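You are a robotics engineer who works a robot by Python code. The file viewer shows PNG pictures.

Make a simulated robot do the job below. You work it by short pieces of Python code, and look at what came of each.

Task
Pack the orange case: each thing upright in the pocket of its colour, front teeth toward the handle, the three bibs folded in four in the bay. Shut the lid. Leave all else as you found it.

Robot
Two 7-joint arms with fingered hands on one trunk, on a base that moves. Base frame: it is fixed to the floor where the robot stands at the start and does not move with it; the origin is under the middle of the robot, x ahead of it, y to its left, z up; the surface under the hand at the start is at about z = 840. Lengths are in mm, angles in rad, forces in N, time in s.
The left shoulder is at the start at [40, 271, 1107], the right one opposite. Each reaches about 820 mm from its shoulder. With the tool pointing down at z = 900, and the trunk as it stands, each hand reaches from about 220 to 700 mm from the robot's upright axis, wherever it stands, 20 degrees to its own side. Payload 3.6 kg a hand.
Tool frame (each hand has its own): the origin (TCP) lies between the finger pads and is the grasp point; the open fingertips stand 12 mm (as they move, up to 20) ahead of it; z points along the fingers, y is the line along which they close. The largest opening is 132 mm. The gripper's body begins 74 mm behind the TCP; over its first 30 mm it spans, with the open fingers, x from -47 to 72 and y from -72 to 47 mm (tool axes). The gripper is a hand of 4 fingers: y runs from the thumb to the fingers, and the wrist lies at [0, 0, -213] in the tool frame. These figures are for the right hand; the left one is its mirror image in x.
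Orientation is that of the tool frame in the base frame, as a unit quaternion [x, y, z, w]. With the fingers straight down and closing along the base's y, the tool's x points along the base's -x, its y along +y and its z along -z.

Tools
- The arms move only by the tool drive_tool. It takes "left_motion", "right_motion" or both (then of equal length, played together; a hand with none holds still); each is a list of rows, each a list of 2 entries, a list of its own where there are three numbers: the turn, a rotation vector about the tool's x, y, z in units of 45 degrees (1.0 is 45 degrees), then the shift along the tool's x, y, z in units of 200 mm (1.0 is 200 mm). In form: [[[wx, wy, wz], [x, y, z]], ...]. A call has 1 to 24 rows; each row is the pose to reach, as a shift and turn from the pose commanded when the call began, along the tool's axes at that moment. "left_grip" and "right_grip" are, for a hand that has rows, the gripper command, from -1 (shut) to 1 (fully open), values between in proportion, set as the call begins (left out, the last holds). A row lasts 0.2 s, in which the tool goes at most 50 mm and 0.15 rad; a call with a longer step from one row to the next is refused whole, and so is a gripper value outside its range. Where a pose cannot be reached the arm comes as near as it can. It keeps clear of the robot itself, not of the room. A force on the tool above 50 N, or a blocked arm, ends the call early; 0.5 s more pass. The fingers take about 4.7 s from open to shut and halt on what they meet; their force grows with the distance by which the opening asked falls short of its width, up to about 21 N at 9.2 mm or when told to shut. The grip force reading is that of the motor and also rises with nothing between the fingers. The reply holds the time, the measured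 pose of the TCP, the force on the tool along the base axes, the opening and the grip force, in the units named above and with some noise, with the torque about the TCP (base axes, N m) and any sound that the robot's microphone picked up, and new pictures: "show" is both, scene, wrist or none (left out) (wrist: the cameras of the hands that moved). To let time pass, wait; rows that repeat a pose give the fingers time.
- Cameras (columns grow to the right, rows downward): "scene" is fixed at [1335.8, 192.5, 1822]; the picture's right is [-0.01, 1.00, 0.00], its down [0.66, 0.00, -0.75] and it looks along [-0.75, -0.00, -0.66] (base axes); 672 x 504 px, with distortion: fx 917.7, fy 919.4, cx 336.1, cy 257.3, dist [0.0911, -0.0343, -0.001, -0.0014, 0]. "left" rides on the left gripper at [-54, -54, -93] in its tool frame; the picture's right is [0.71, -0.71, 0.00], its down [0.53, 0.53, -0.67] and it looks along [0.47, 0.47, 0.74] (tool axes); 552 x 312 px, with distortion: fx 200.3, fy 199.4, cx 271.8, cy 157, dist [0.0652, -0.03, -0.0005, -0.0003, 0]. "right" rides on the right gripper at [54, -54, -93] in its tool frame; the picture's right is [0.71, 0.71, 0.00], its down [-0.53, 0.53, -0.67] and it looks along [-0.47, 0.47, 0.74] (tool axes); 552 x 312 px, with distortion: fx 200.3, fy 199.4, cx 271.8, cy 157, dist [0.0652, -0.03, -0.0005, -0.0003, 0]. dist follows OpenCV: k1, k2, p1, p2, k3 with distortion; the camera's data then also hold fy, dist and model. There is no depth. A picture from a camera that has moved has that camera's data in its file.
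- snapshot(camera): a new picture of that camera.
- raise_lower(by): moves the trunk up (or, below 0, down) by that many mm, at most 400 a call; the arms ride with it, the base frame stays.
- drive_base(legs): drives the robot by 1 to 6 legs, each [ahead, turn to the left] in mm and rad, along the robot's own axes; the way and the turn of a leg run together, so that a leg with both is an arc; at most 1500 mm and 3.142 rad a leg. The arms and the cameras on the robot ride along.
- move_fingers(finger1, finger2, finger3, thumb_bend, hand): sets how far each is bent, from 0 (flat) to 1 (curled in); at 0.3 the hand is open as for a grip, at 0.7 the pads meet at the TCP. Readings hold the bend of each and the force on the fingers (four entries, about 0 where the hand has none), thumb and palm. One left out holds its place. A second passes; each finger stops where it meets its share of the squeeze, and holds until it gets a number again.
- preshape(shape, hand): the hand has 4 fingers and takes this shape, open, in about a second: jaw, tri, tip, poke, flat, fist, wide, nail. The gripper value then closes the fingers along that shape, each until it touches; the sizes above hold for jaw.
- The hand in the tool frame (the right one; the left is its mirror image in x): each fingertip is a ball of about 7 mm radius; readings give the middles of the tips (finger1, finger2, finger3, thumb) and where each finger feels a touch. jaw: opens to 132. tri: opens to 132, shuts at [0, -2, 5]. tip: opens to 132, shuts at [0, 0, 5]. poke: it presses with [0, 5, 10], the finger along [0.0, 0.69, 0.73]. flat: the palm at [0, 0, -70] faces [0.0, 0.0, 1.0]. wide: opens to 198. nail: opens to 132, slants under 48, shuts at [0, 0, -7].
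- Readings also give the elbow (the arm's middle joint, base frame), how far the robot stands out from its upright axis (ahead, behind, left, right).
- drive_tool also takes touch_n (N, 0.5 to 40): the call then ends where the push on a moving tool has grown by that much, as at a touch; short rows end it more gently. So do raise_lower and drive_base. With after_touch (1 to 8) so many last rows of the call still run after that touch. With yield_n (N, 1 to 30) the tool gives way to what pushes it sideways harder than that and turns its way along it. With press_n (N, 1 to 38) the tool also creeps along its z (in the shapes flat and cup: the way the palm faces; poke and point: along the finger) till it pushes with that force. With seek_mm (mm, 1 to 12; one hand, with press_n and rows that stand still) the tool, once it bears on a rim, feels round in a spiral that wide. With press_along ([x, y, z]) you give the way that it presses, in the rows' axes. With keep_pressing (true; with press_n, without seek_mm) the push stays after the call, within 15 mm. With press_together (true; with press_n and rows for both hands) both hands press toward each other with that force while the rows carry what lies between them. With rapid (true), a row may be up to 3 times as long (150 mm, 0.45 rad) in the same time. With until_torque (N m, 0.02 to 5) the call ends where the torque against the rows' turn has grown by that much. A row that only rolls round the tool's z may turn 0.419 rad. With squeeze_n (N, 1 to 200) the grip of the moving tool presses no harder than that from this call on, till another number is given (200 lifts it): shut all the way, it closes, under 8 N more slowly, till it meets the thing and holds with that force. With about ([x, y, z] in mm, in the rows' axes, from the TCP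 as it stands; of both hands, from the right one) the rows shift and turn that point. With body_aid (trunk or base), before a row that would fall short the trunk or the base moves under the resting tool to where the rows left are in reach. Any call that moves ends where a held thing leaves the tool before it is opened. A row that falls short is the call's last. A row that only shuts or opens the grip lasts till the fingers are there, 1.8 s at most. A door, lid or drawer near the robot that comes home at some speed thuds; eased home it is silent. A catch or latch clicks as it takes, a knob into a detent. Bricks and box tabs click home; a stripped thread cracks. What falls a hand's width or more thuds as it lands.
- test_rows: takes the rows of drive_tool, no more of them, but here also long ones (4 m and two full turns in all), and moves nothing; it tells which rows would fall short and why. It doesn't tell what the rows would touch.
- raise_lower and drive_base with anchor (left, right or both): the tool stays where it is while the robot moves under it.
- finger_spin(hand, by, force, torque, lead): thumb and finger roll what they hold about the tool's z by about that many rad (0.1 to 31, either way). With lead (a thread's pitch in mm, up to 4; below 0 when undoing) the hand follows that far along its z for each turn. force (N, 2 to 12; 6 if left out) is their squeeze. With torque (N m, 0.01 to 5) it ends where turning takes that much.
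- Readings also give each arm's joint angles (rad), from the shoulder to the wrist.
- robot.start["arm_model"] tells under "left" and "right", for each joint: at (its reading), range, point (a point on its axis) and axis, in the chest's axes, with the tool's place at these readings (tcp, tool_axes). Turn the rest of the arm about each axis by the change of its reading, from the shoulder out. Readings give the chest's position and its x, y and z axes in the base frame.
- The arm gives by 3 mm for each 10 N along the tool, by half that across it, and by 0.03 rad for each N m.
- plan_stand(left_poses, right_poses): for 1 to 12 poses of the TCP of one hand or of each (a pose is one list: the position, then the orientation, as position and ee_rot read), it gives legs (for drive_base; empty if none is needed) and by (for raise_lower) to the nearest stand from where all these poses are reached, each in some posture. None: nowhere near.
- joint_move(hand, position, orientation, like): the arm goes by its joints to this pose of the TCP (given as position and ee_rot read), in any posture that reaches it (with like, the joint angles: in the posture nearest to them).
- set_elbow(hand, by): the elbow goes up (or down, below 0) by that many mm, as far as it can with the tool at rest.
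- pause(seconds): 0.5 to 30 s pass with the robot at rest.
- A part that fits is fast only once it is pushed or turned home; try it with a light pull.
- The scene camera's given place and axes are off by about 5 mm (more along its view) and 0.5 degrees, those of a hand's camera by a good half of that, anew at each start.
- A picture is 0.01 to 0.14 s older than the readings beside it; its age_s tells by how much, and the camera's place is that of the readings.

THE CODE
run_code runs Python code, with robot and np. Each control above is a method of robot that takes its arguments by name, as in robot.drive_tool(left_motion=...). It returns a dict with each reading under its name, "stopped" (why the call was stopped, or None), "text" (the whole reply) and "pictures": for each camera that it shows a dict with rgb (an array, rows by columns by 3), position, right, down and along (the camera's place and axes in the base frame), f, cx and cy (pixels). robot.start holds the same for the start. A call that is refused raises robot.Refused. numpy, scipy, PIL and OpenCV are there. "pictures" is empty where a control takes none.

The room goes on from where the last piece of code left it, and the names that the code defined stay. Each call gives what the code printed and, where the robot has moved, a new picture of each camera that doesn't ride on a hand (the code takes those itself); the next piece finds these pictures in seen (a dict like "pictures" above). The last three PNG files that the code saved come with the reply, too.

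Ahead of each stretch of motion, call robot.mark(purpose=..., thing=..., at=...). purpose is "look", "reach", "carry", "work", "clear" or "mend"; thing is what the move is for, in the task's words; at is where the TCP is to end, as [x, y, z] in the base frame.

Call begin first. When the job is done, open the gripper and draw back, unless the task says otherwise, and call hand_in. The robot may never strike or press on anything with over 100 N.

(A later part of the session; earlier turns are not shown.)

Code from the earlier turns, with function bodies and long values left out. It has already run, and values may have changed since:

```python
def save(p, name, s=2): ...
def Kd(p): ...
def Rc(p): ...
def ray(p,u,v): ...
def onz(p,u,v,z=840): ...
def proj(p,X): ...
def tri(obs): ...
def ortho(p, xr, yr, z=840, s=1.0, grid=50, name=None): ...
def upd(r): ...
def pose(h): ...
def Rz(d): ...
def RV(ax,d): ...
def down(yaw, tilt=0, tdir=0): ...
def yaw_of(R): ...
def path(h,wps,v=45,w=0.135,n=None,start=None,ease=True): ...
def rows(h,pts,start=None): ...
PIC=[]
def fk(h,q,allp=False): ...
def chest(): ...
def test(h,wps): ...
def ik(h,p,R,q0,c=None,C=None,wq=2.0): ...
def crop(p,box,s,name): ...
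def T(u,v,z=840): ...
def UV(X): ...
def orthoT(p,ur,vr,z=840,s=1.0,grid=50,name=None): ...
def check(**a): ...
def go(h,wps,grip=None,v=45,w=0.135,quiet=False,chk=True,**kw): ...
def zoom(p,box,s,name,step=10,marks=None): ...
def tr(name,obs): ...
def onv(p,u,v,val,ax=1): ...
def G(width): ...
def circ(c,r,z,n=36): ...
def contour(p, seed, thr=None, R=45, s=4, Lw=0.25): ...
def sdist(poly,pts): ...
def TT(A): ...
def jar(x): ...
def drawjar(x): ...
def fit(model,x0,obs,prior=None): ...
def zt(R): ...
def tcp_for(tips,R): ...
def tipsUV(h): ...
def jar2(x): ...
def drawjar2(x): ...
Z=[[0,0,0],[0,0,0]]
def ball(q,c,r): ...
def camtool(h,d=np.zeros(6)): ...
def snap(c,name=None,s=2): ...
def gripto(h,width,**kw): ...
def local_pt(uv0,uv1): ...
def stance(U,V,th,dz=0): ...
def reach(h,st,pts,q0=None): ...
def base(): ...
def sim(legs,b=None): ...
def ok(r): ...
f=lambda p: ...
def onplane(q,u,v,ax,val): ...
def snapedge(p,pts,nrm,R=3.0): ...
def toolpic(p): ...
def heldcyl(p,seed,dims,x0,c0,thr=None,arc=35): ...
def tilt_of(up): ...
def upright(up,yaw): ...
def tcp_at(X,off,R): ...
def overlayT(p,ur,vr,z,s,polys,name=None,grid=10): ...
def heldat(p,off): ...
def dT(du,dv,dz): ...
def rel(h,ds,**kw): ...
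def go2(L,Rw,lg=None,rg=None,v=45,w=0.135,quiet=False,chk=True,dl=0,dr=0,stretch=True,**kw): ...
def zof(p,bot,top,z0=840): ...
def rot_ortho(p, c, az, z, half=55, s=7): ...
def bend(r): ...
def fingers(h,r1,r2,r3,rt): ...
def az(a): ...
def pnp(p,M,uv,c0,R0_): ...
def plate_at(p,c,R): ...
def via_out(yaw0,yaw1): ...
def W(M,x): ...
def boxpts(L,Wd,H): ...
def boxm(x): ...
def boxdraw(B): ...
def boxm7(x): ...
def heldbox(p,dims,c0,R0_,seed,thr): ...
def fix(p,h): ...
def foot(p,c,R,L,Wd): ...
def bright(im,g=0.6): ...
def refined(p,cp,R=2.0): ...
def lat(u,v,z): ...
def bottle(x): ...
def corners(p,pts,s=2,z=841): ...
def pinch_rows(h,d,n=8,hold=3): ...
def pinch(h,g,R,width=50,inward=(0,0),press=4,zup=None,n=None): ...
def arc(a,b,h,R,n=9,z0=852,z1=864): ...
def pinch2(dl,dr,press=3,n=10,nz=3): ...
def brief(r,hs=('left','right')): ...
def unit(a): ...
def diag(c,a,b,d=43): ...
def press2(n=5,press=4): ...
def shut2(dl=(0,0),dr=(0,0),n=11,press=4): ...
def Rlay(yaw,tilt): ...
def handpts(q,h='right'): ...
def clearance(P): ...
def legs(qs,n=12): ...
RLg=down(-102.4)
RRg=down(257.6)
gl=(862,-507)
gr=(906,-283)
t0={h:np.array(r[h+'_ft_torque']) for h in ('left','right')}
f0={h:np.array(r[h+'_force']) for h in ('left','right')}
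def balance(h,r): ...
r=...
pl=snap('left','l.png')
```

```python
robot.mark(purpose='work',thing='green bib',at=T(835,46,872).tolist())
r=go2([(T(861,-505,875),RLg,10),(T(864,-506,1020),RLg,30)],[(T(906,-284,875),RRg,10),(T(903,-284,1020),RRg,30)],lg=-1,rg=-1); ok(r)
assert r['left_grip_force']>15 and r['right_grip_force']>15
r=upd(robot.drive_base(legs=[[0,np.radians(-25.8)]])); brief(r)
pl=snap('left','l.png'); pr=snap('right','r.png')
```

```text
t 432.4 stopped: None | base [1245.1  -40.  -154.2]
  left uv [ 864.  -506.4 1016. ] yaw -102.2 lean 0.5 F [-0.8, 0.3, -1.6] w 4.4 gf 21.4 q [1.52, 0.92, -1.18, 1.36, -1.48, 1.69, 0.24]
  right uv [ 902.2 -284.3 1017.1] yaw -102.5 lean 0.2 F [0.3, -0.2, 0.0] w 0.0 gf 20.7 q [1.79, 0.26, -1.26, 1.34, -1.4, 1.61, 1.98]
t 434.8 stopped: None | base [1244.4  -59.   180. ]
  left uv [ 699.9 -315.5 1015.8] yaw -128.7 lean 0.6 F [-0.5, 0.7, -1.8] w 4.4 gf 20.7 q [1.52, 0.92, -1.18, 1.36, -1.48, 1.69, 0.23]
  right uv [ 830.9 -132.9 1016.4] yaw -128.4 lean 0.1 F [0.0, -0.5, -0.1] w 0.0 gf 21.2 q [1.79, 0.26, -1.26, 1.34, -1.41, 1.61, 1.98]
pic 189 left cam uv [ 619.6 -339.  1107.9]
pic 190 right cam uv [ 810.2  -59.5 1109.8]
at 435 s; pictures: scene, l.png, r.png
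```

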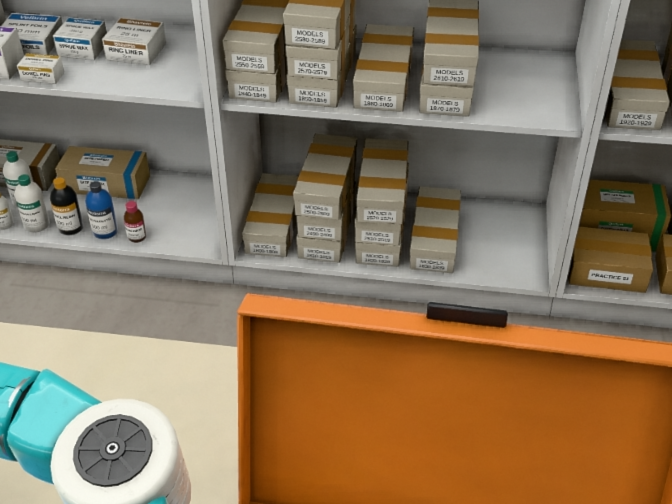

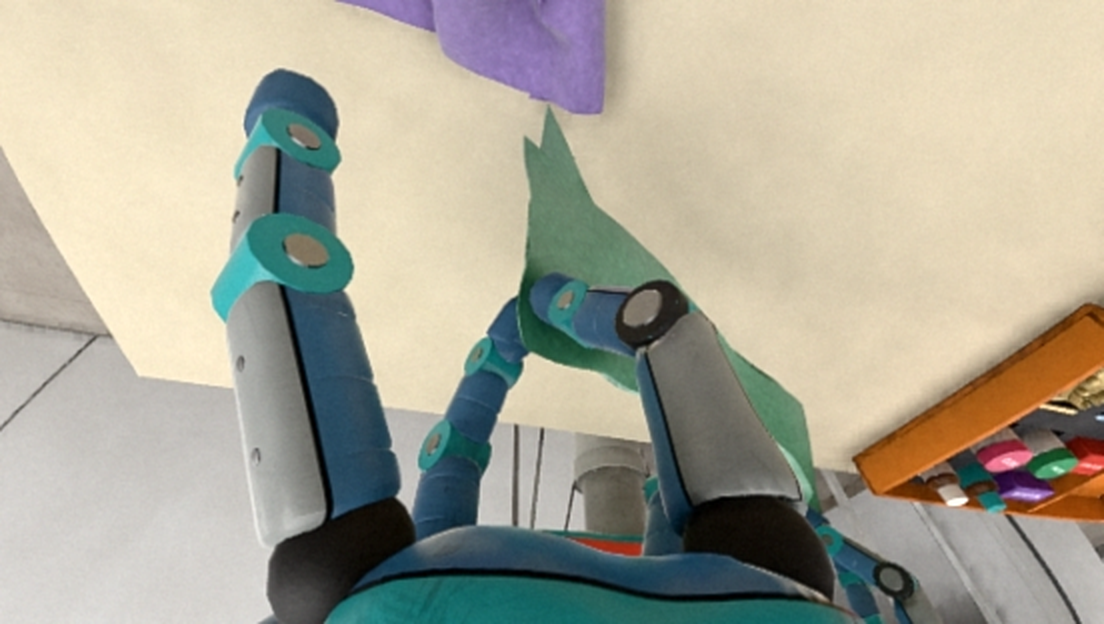

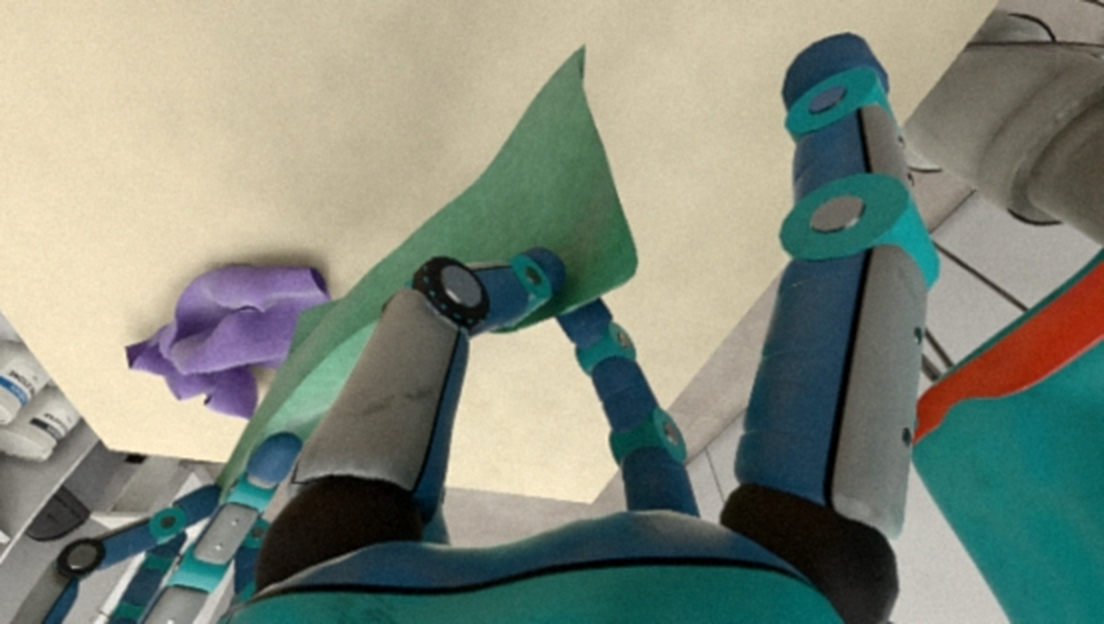

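```python
def pair(wps,d,yl,yr,tdir=172.1,**kw):
    L=[];Rr=[]
    for (u,v,z,a,tilt,s) in wps:
        e=np.array([np.cos(np.radians(a)),np.sin(np.radians(a))])*d
        L.append((T(u-e[0],v-e[1],z),down(yl+a,tilt,tdir),s)); Rr.append((T(u+e[0],v+e[1],z),down(yr+a,tilt,tdir),s))
    # sample both on one time base
    pl_,pr_=pose('left'),pose('right'); A=[];B=[]
    for l,r_ in zip(L,Rr):
        n=max(len(path('left',[l],start=pl_)),len(path('right',[r_],start=pr_)))
        A+=path('left',[l],n=n,start=pl_); B+=path('right',[r_],n=n,start=pr_); pl_=l[:2]; pr_=r_[:2]
    N=len(A); idx=np.unique(np.linspace(0,N-1,min(24,N)).round().astype(int))
    check(left_motion=rows('left',[A[i] for i in idx]),right_motion=rows('right',[B[i] for i in idx]))
    for ch in np.array_split(np.arange(N),int(np.ceil(N/24))):
        r=upd(robot.drive_tool(left_motion=rows('left',[A[i] for i in ch]),right_motion=rows('right',[B[i] for i in ch]),left_grip=-1,right_grip=-1,**kw))
        if r['stopped']: break
    brief(r); return r
r=pair([(745,-150,1005,72,0,32),(712,-72,975,90,5,32),(712,-68,946,90,10,16),(750,-68,927,90,22,16),(800,-68,895,90,38,18),(842,-68,873,90,50,16)],112.5,-183,-183); ok(r)
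pl=snap('left','l.png'); pr=snap('right','r.png')
```

```text
t 441.5 stopped: None | base [1244.4  -59.   180. ]
  left uv [ 842.8 -180.7  873.3] yaw -90.6 lean 49.8 F [-0.5, 0.6, -1.5] w 4.4 gf 20.4 q [1.35, 0.64, -1.71, 2.34, -2.8, 1.74, 2.16]
  right uv [842.2  44.1 873. ] yaw -89.7 lean 50.2 F [0.0, -0.2, -0.3] w 0.0 gf 20.8 q [1.37, 0.61, -1.73, 2.32, -2.78, 1.73, 2.01]
pic 191 left cam uv [ 878.  -245.6  973.3]
pic 192 right cam uv [875.7  91.1 979.1]
at 442 s; pictures: scene, l.png, r.png
```

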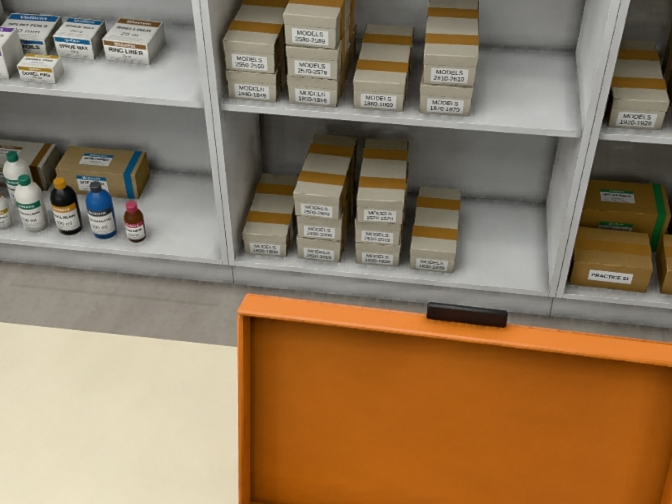

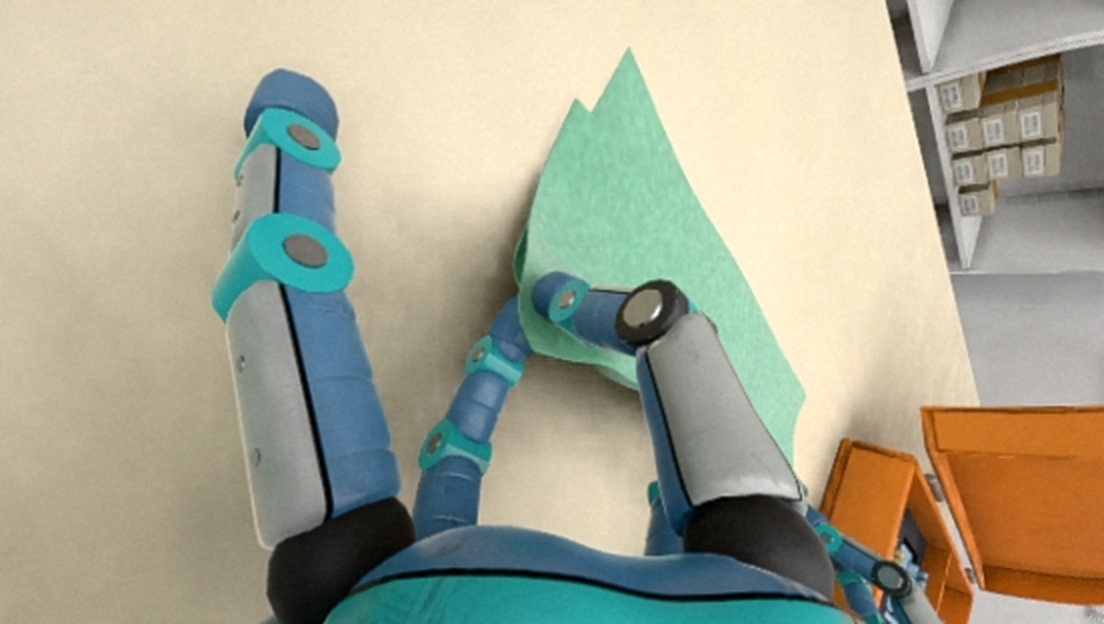

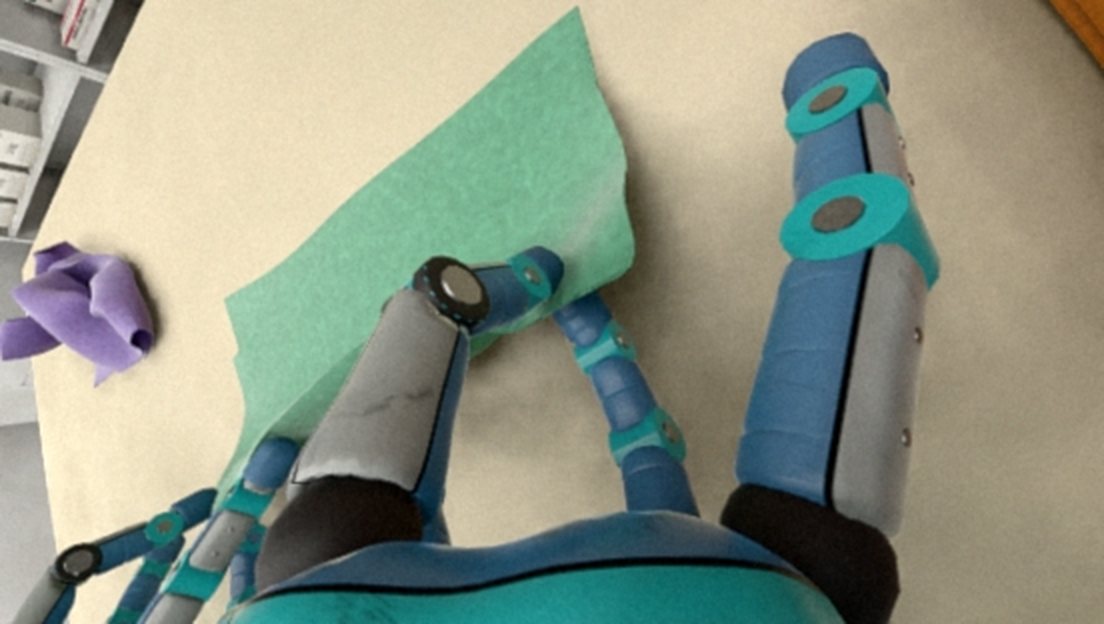

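```python
print('L',corners(pl,[(629,47),(576,98),(805,395)],z=842)); print('R',corners(pr,[(577,6),(225,300),(234,358)],z=842))
zoom(pl,(240,10,360,200),5,'a.png'); zoom(pr,(220,0,340,190),5,'b.png')
```

```text
L [[ 712.1 -195.9]
 [ 752.7 -202.5]
 [ 742.7   75.4]]
R [[ 743.5   90.1]
 [ 711.4 -189. ]
 [ 751.5 -196.1]]
at 442 s; pictures: a.png, b.png
```

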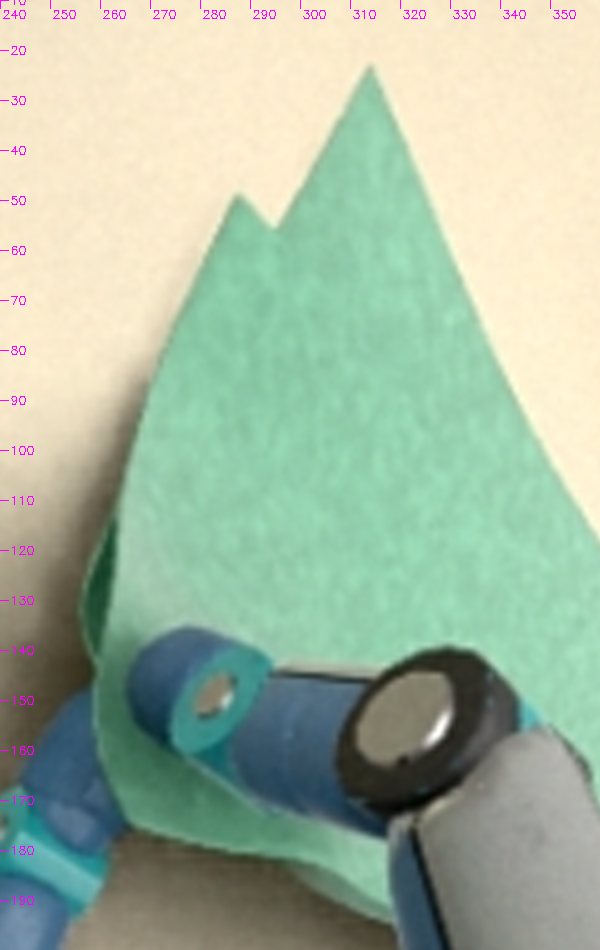

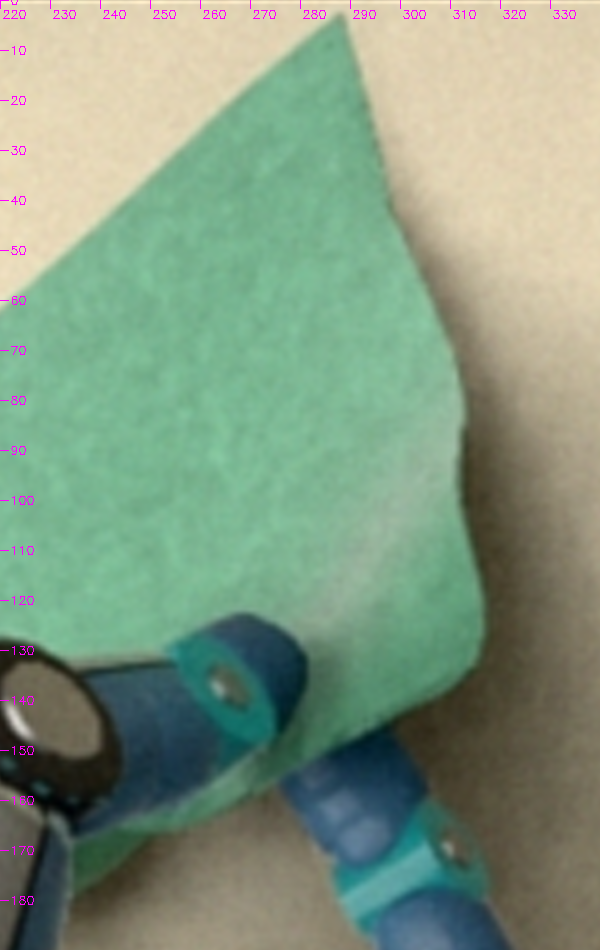

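```python
robot.mark(purpose='clear',thing='green bib',at=T(830,20,990).tolist())
r=upd(robot.drive_tool(left_motion=[Z],right_motion=[Z],left_grip=G(26),right_grip=G(26))); brief(r)
Rl_,Rr_=pose('left')[1],pose('right')[1]
r=go2([(T(868,-181,884),Rl_,10),(T(872,-190,915),down(-88,36,172.1),16),(T(820,-240,1000),down(-55),30)],
      [(T(868,44,884),Rr_,10),(T(872,44,915),down(-95,36,172.1),16),(T(830,20,1000),down(-150),30)]); ok(r)
pl=snap('left','l.png'); pr=snap('right','r.png')
orthoT(pl,(680,940),(-240,140),845,2.5,20,'c.png')
```

```text
t 443.0 stopped: None | base [1244.4  -59.   180. ]
  left uv [ 842.7 -180.9  873.5] yaw -90.6 lean 49.7 F [-0.3, 0.8, -1.4] w 26.6 gf 0.1 q [1.35, 0.64, -1.71, 2.34, -2.8, 1.74, 2.16]
  right uv [842.2  45.  873.2] yaw -89.7 lean 50.0 F [0.0, -0.2, 0.2] w 27.4 gf 0.1 q [1.37, 0.61, -1.73, 2.32, -2.78, 1.73, 2.01]
t 446.5 stopped: None | base [1244.4  -59.1  180. ]
  left uv [ 821.  -240.2 1000.7] yaw -55.0 lean 0.4 F [-0.7, 0.5, -1.6] w 26.3 gf 0.0 q [1.56, 0.98, -1.25, 1.92, -1.41, 1.56, 2.01]
  right uv [ 829.9   19.6 1000.2] yaw -150.3 lean 0.2 F [0.1, -0.3, 0.2] w 27.4 gf 0.1 q [1.57, 0.7, -1.18, 1.8, -1.47, 1.65, 2.34]
pic 193 left cam uv [ 818.6 -324.3 1092.9]
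pic 194 right cam uv [ 837.1   95.6 1092.9]
at 446 s; pictures: scene, l.png, r.png, c.png
```

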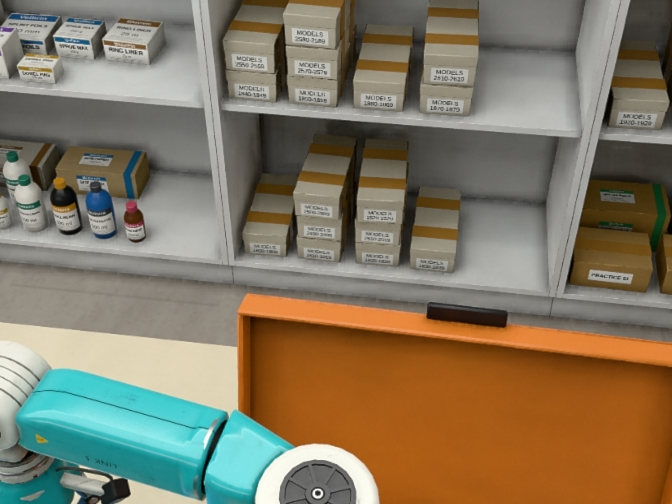

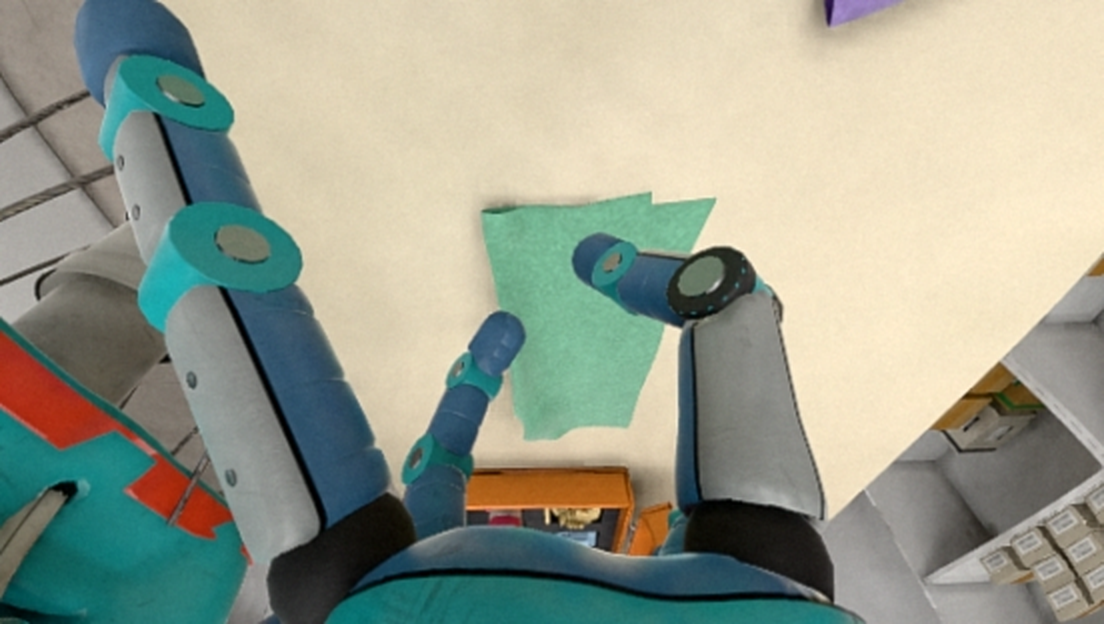

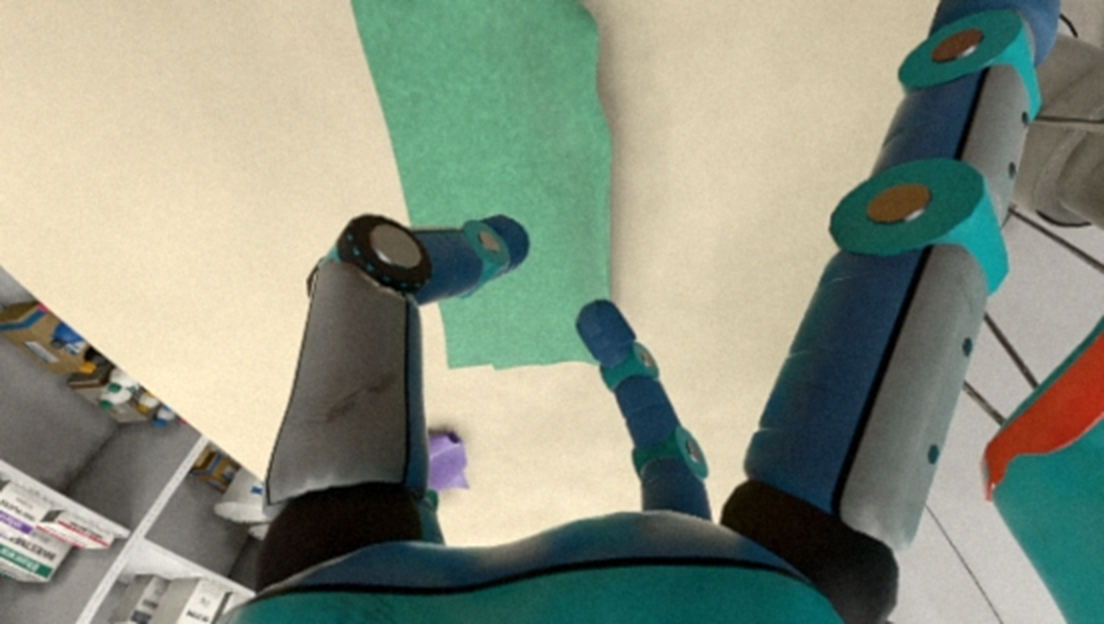

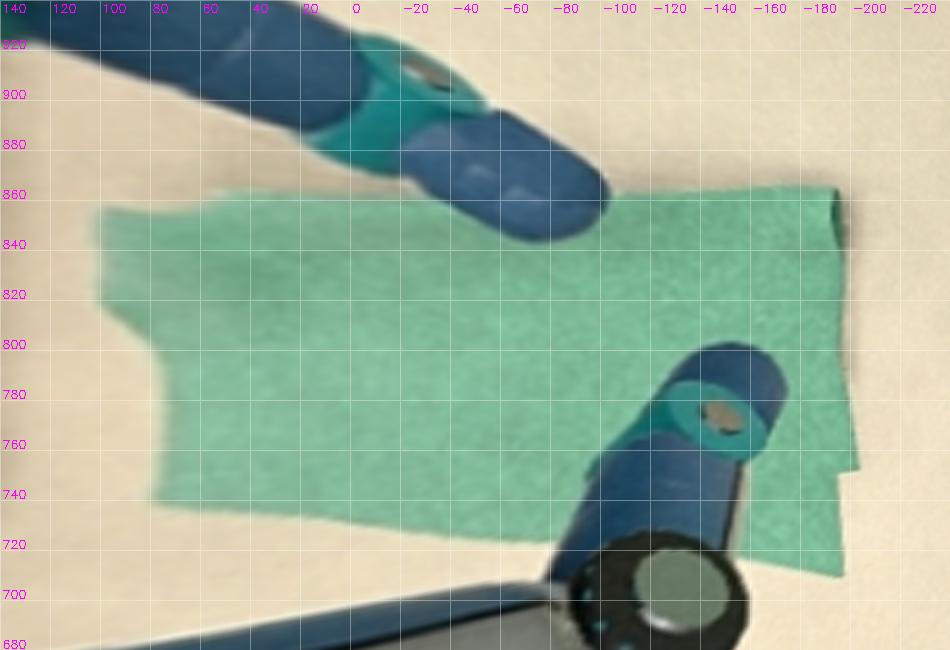

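```python
RL2=down(-13)
c0=corners(pl,[(716,198),(652,192),(482,211)],z=842); print(c0)
robot.mark(purpose='work',thing='green bib',at=T(825,-160,854).tolist())
ok(go('left',[(T(775,-165,900),RL2,30),(T(772,-162,866),RL2,14),(T(775,-162,854.3),RL2,8),(T(800,-162,854.3),RL2,8)],grip=G(30)))
pl=snap('left','l.png'); pr=snap('right','r.png')
orthoT(pl,(680,900),(-240,-60),843,4,20,'c.png')
```

```text
[[ 707.5 -195.1]
 [ 750.4 -201.4]
 [ 864.3 -192.3]]
t 449.5 stopped: None | base [1244.4  -59.   180. ]
  left uv [ 799.4 -162.9  852.8] yaw -12.9 lean 0.5 F [-0.7, 0.4, -1.3] w 30.0 gf 0.1 q [1.41, 0.63, -1.44, 1.66, -1.67, 1.37, 2.8]
pic 195 left cam uv [ 851.5 -225.9  946. ]
pic 196 right cam uv [ 837.    95.7 1092.8]
at 449 s; pictures: scene, l.png, r.png, c.png
```

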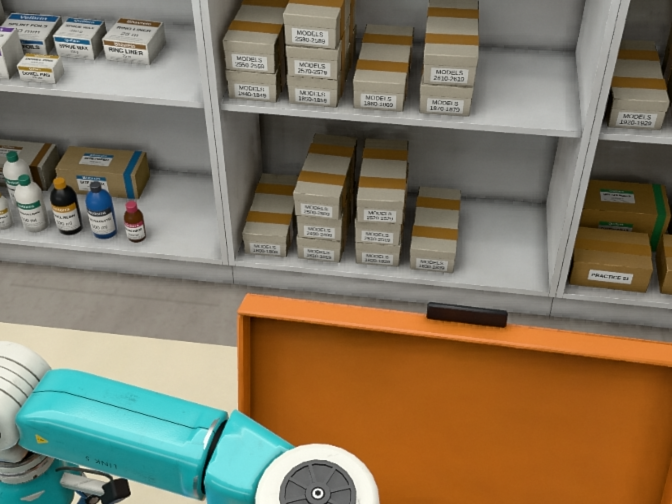

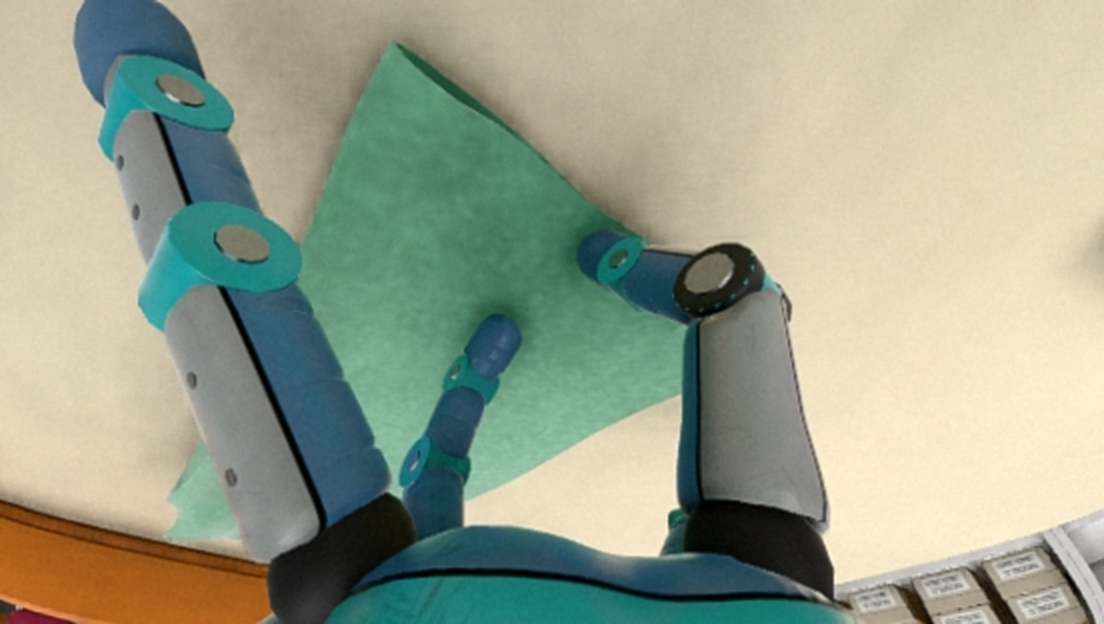

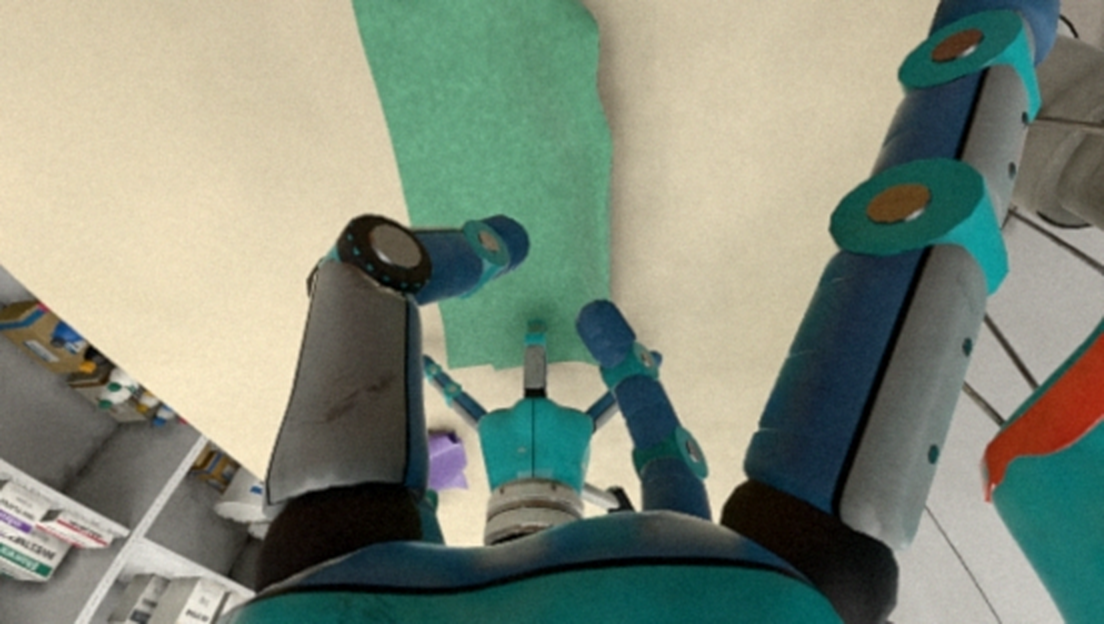

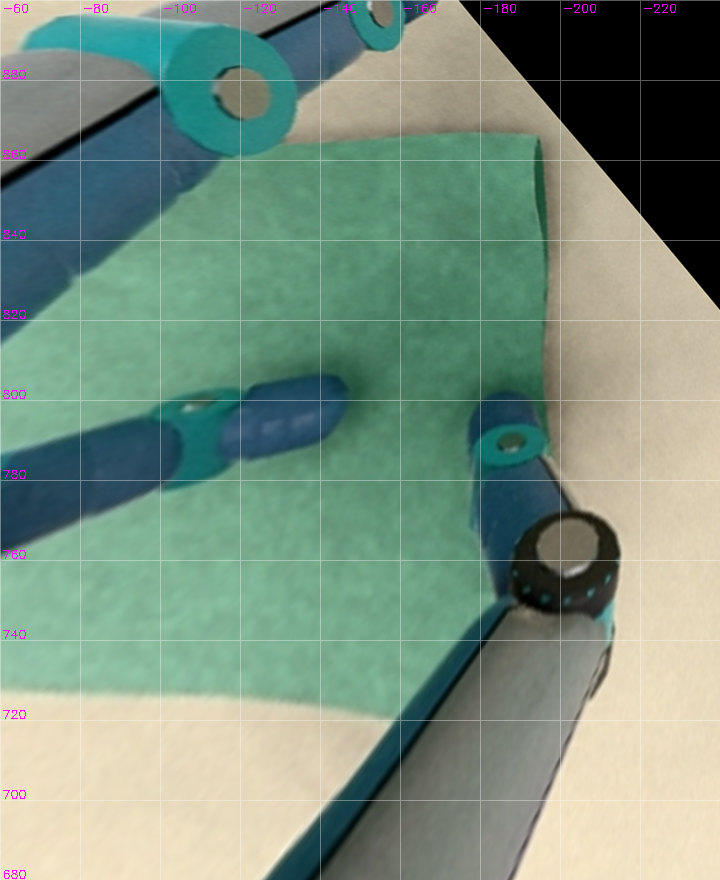

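```python
def stroke(du,dz,n=3):
    R=pose('left')[1]; d=R.inv().apply(dT(du,0,0)); 
    rr=[[[0,0,0],[0,0,dz/200.]]]+[[[0,0,0],[float(d[0]*(i+1)/n/200),float(d[1]*(i+1)/n/200),dz/200.]] for i in range(n)]
    r=upd(robot.drive_tool(left_motion=rr)); brief(r,('left',)); return r
stroke(18,1.5)
pl=snap('left','l.png'); pr=snap('right')
zoom(pr,(200,140,330,210),7,'a.png'); zoom(PIC[196],(200,140,330,210),7,'b.png')
```

```text
t 450.8 stopped: None | base [1244.4  -59.   180. ]
  left uv [ 817.2 -162.   851.7] yaw -12.9 lean 0.4 F [-0.4, 0.6, -1.4] w 30.0 gf 0.1 q [1.41, 0.65, -1.44, 1.74, -1.68, 1.37, 2.86]
pic 197 left cam uv [ 869.5 -225.1  945. ]
pic 198 right cam uv [ 837.    95.8 1092.8]
at 451 s; pictures: scene, l.png, a.png, b.png
```

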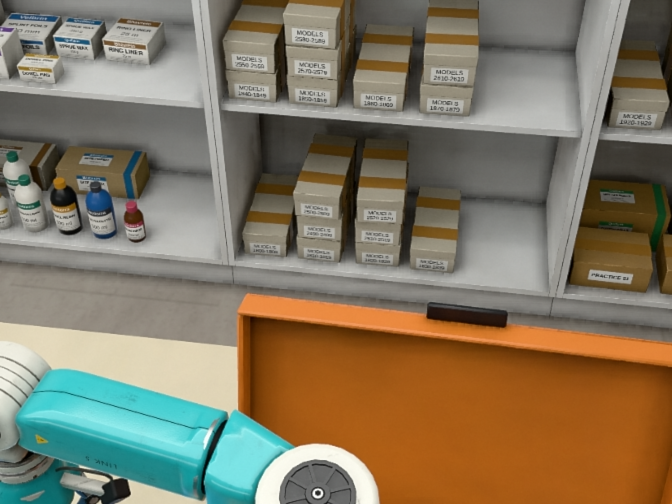

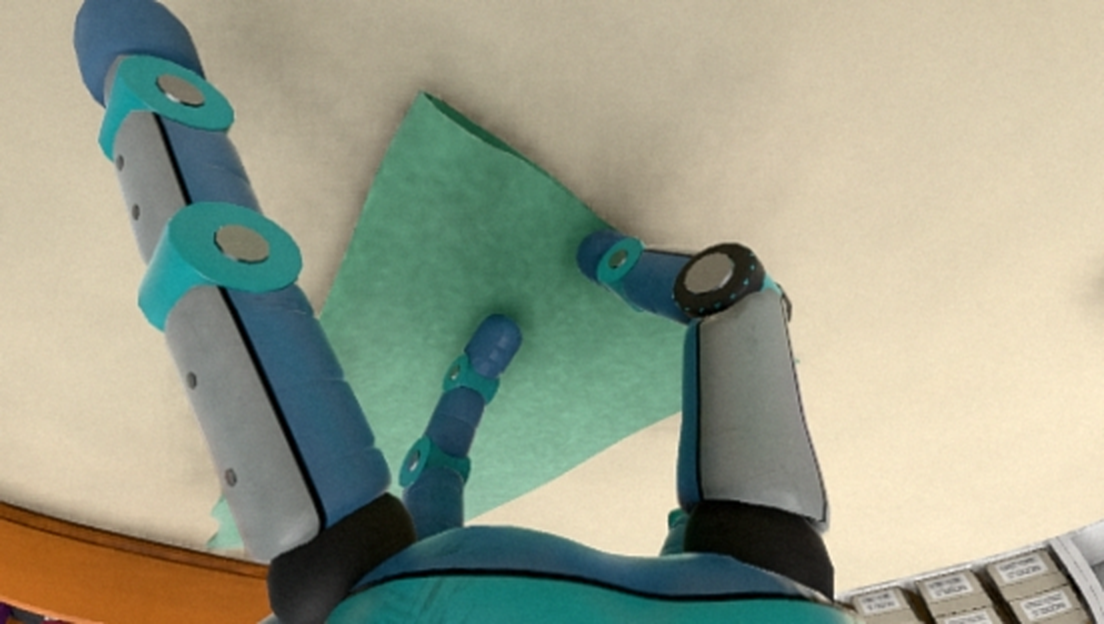

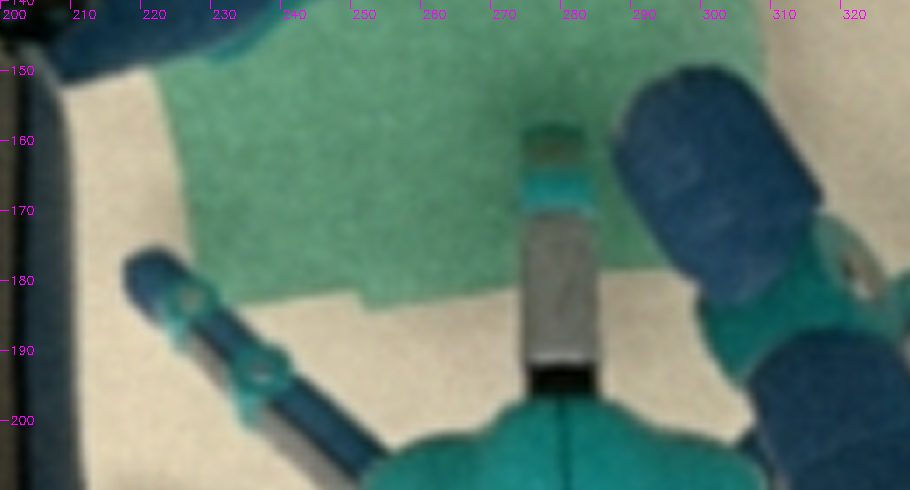

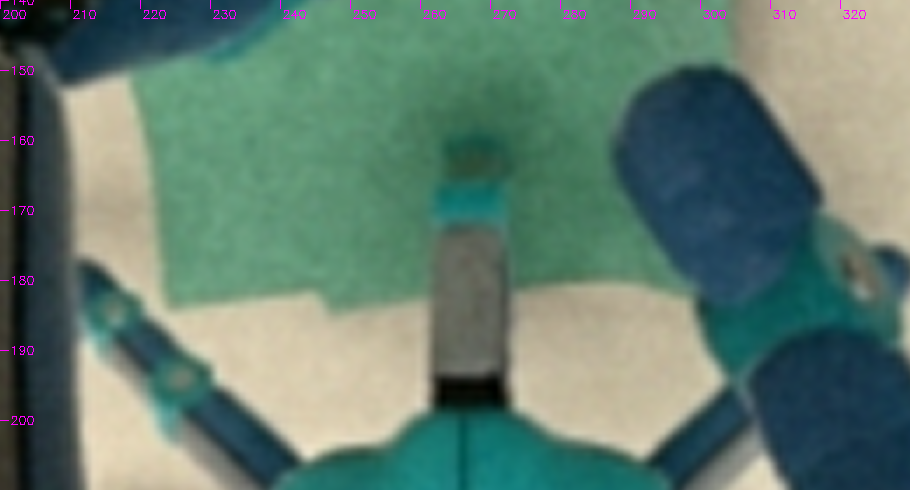

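```python
RL3=down(-53)
robot.mark(purpose='mend',thing='green bib',at=T(742,-172,851).tolist())
ok(go('left',[(T(815,-162,875),RL2,12),(T(745,-172,900),RL3,25)],grip=G(44)))
pl=snap('left','l.png')
orthoT(pl,(680,900),(-240,-60),843,4,20,'c.png')
```

```text
t 452.8 stopped: None | base [1244.4  -59.1  180. ]
  left uv [ 745.1 -172.3  900.8] yaw -53.1 lean 0.1 F [-0.7, 0.4, -1.6] w 43.7 gf 0.0 q [1.49, 0.63, -1.38, 1.47, -1.57, 1.44, 1.91]
pic 199 left cam uv [ 745.  -256.2  993.1]
at 453 s; pictures: scene, l.png, c.png
```

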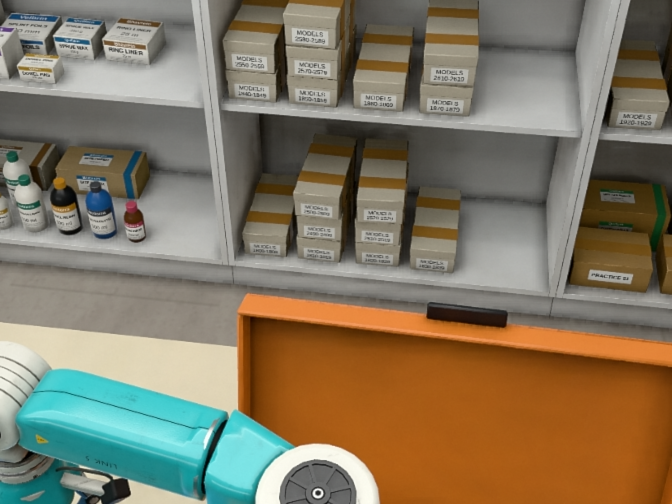

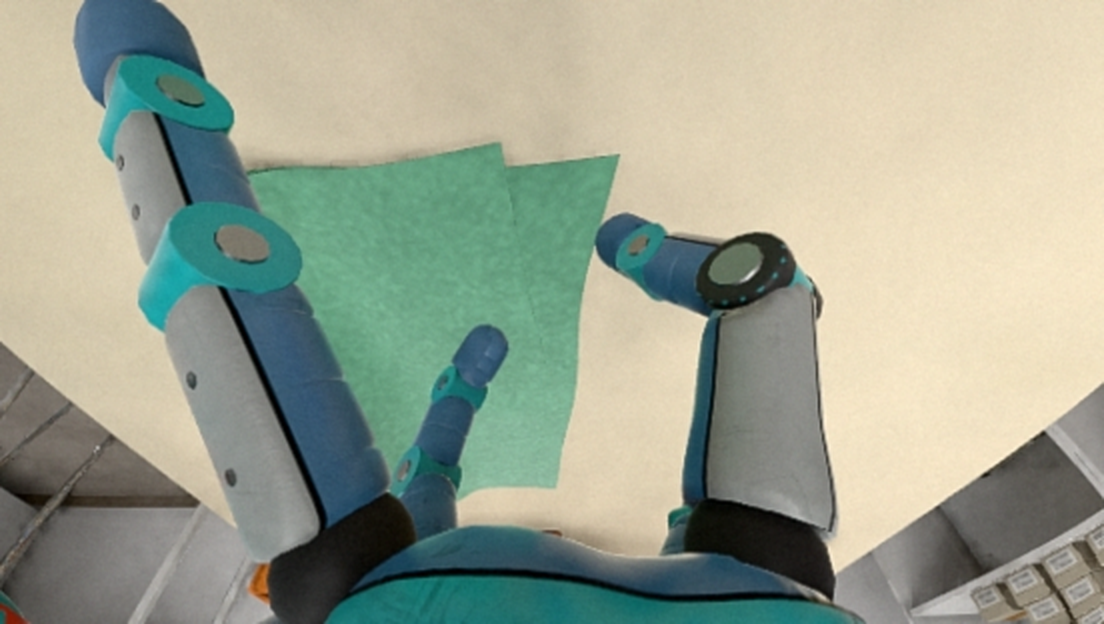

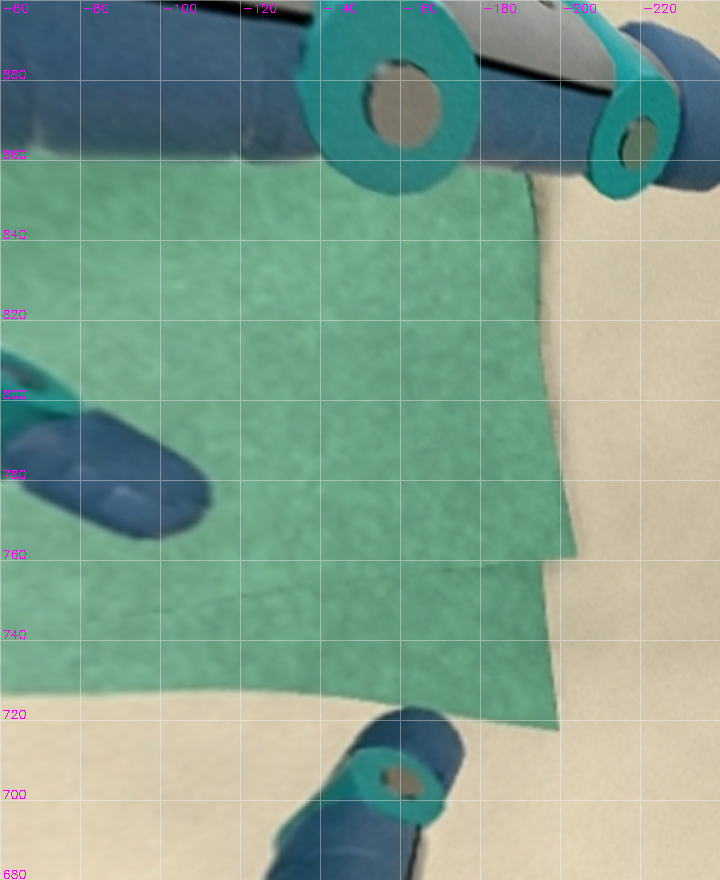

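```python
cc=corners(pl,[(500,143),(619,154),(507,167)],z=841); print(cc)
A=cc[0]+np.array([4,-0.5]); B=cc[1]+np.array([3,0]); m=(A+B)/2; d=A-B; a=np.degrees(np.arctan2(d[1],d[0])); w=np.linalg.norm(d)-14; print(m,a,w)
RL3=down(a-97.9)
ok(go('left',[(T(*m,875),RL3,14),(T(*m,854),RL3,10)],grip=G(w)))
r=upd(robot.drive_tool(left_motion=[Z]*4,press_n=5)); brief(r,('left',))
pl=snap('left','l0.png')
r=upd(robot.drive_tool(left_motion=pinch_rows('left',-unit(d)*14,6,1),left_grip=-1,press_n=5)); brief(r,('left',))
pl=snap('left','l.png'); pr=snap('right'); zoom(pr,(190,130,330,210),7,'a.png')
```

```text
[[ 761.1 -202.8]
 [ 717.  -198.6]
 [ 759.1 -194. ]]
[ 742.5 -201. ] -5.914152720674506 31.32301228147584
t 455.1 stopped: None | base [1244.4  -59.   179.8]
  left uv [ 742.3 -201.   853.3] yaw -103.6 lean 0.3 F [-0.4, 0.6, -1.4] w 30.7 gf 0.2 q [1.4, 0.66, -1.42, 1.47, -1.63, 1.36, 0.99]
t 456.4 stopped: None | base [1244.4  -59.   179.8]
  left uv [ 742.6 -200.4  849.7] yaw -103.5 lean 0.3 F [0.2, -0.7, 5.7] w 31.8 gf 0.1 q [1.4, 0.66, -1.42, 1.46, -1.64, 1.36, 0.99]
pic 200 left cam uv [ 679.4 -254.8  942.9]
t 458.3 stopped: None | base [1244.4  -59.1  179.8]
  left uv [ 728.9 -198.2  852.6] yaw -103.6 lean 0.4 F [1.8, -0.1, 10.1] w 0.0 gf 20.8 q [1.4, 0.63, -1.42, 1.39, -1.62, 1.36, 0.94]
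pic 201 left cam uv [ 665.5 -253.2  945.8]
pic 202 right cam uv [ 838.1   96.1 1093.3]
at 459 s; pictures: scene, l0.png, l.png, a.png
```

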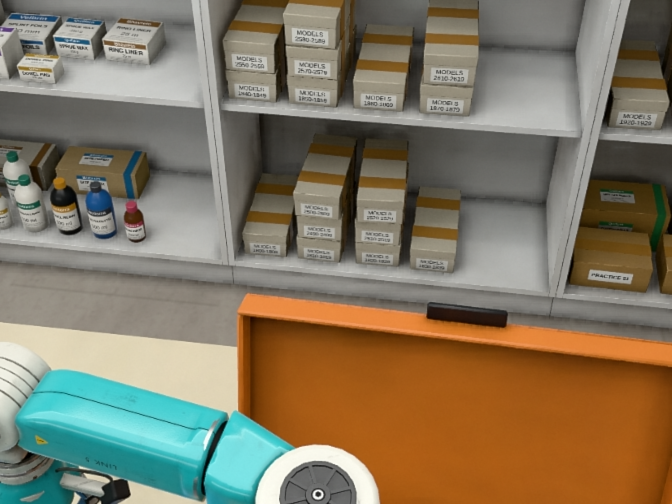

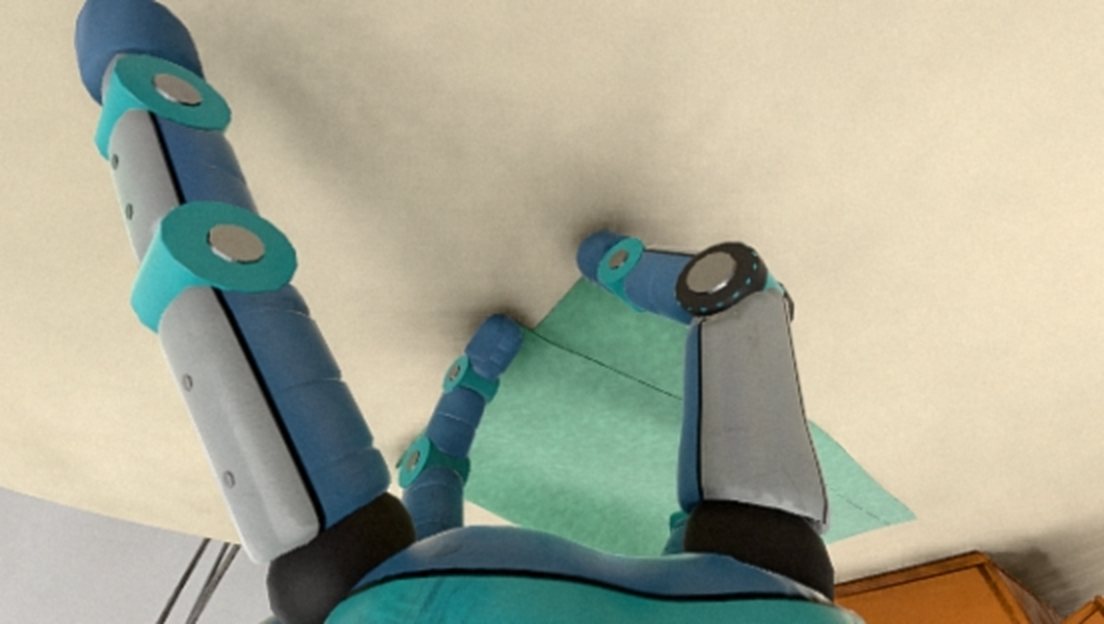

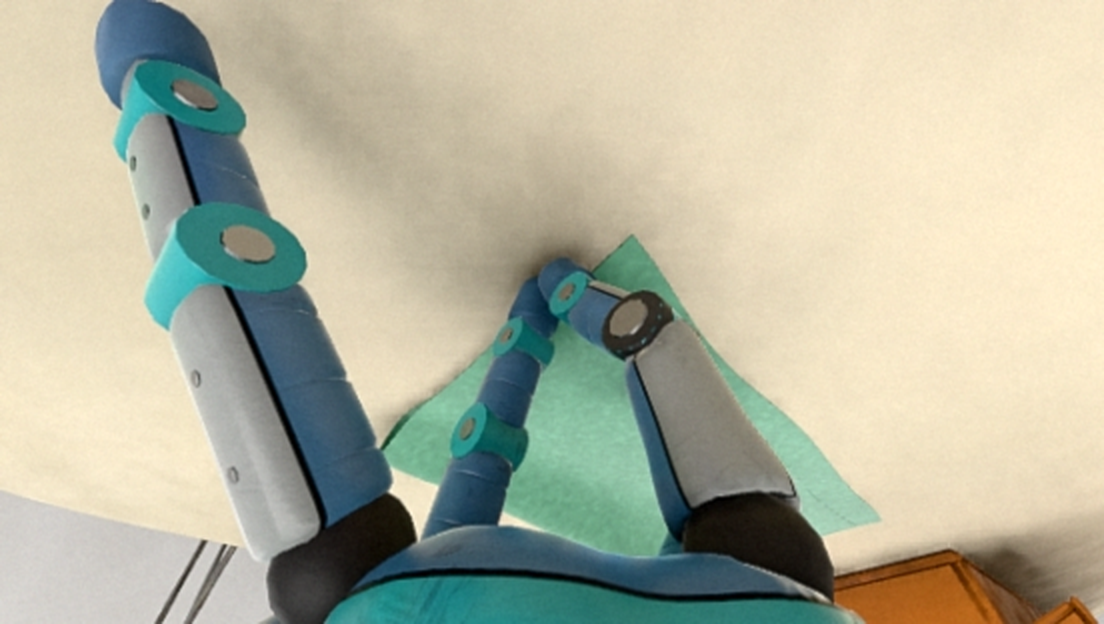

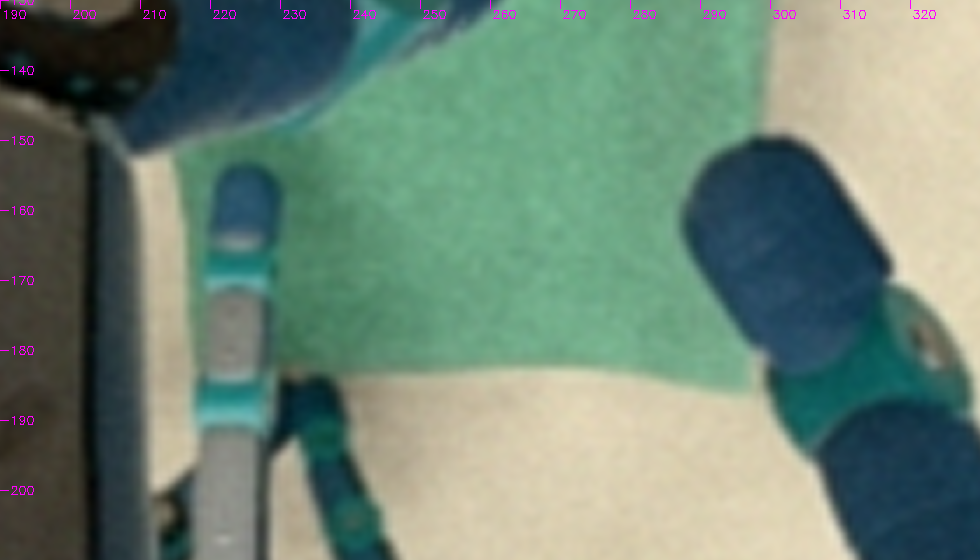

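```python
ok(go('left',[(T(731,-198,868),RL3,8),(T(745,-198,900),RL3,14)],grip=-1))
pl=snap('left','l.png'); pr=snap('right'); zoom(pr,(190,130,330,240),7,'a.png')
```

```text
t 462.5 stopped: None | base [1244.4  -59.   180. ]
  left uv [ 745.  -199.6  894. ] yaw -104.1 lean 0.1 F [-0.9, 0.4, -1.6] w 0.0 gf 3.2 q [1.46, 0.7, -1.38, 1.51, -1.58, 1.42, 1.0]
pic 203 left cam uv [ 681.  -253.7  986.7]
pic 204 right cam uv [ 837.2   96.  1093.1]
at 462 s; pictures: scene, l.png, a.png
```

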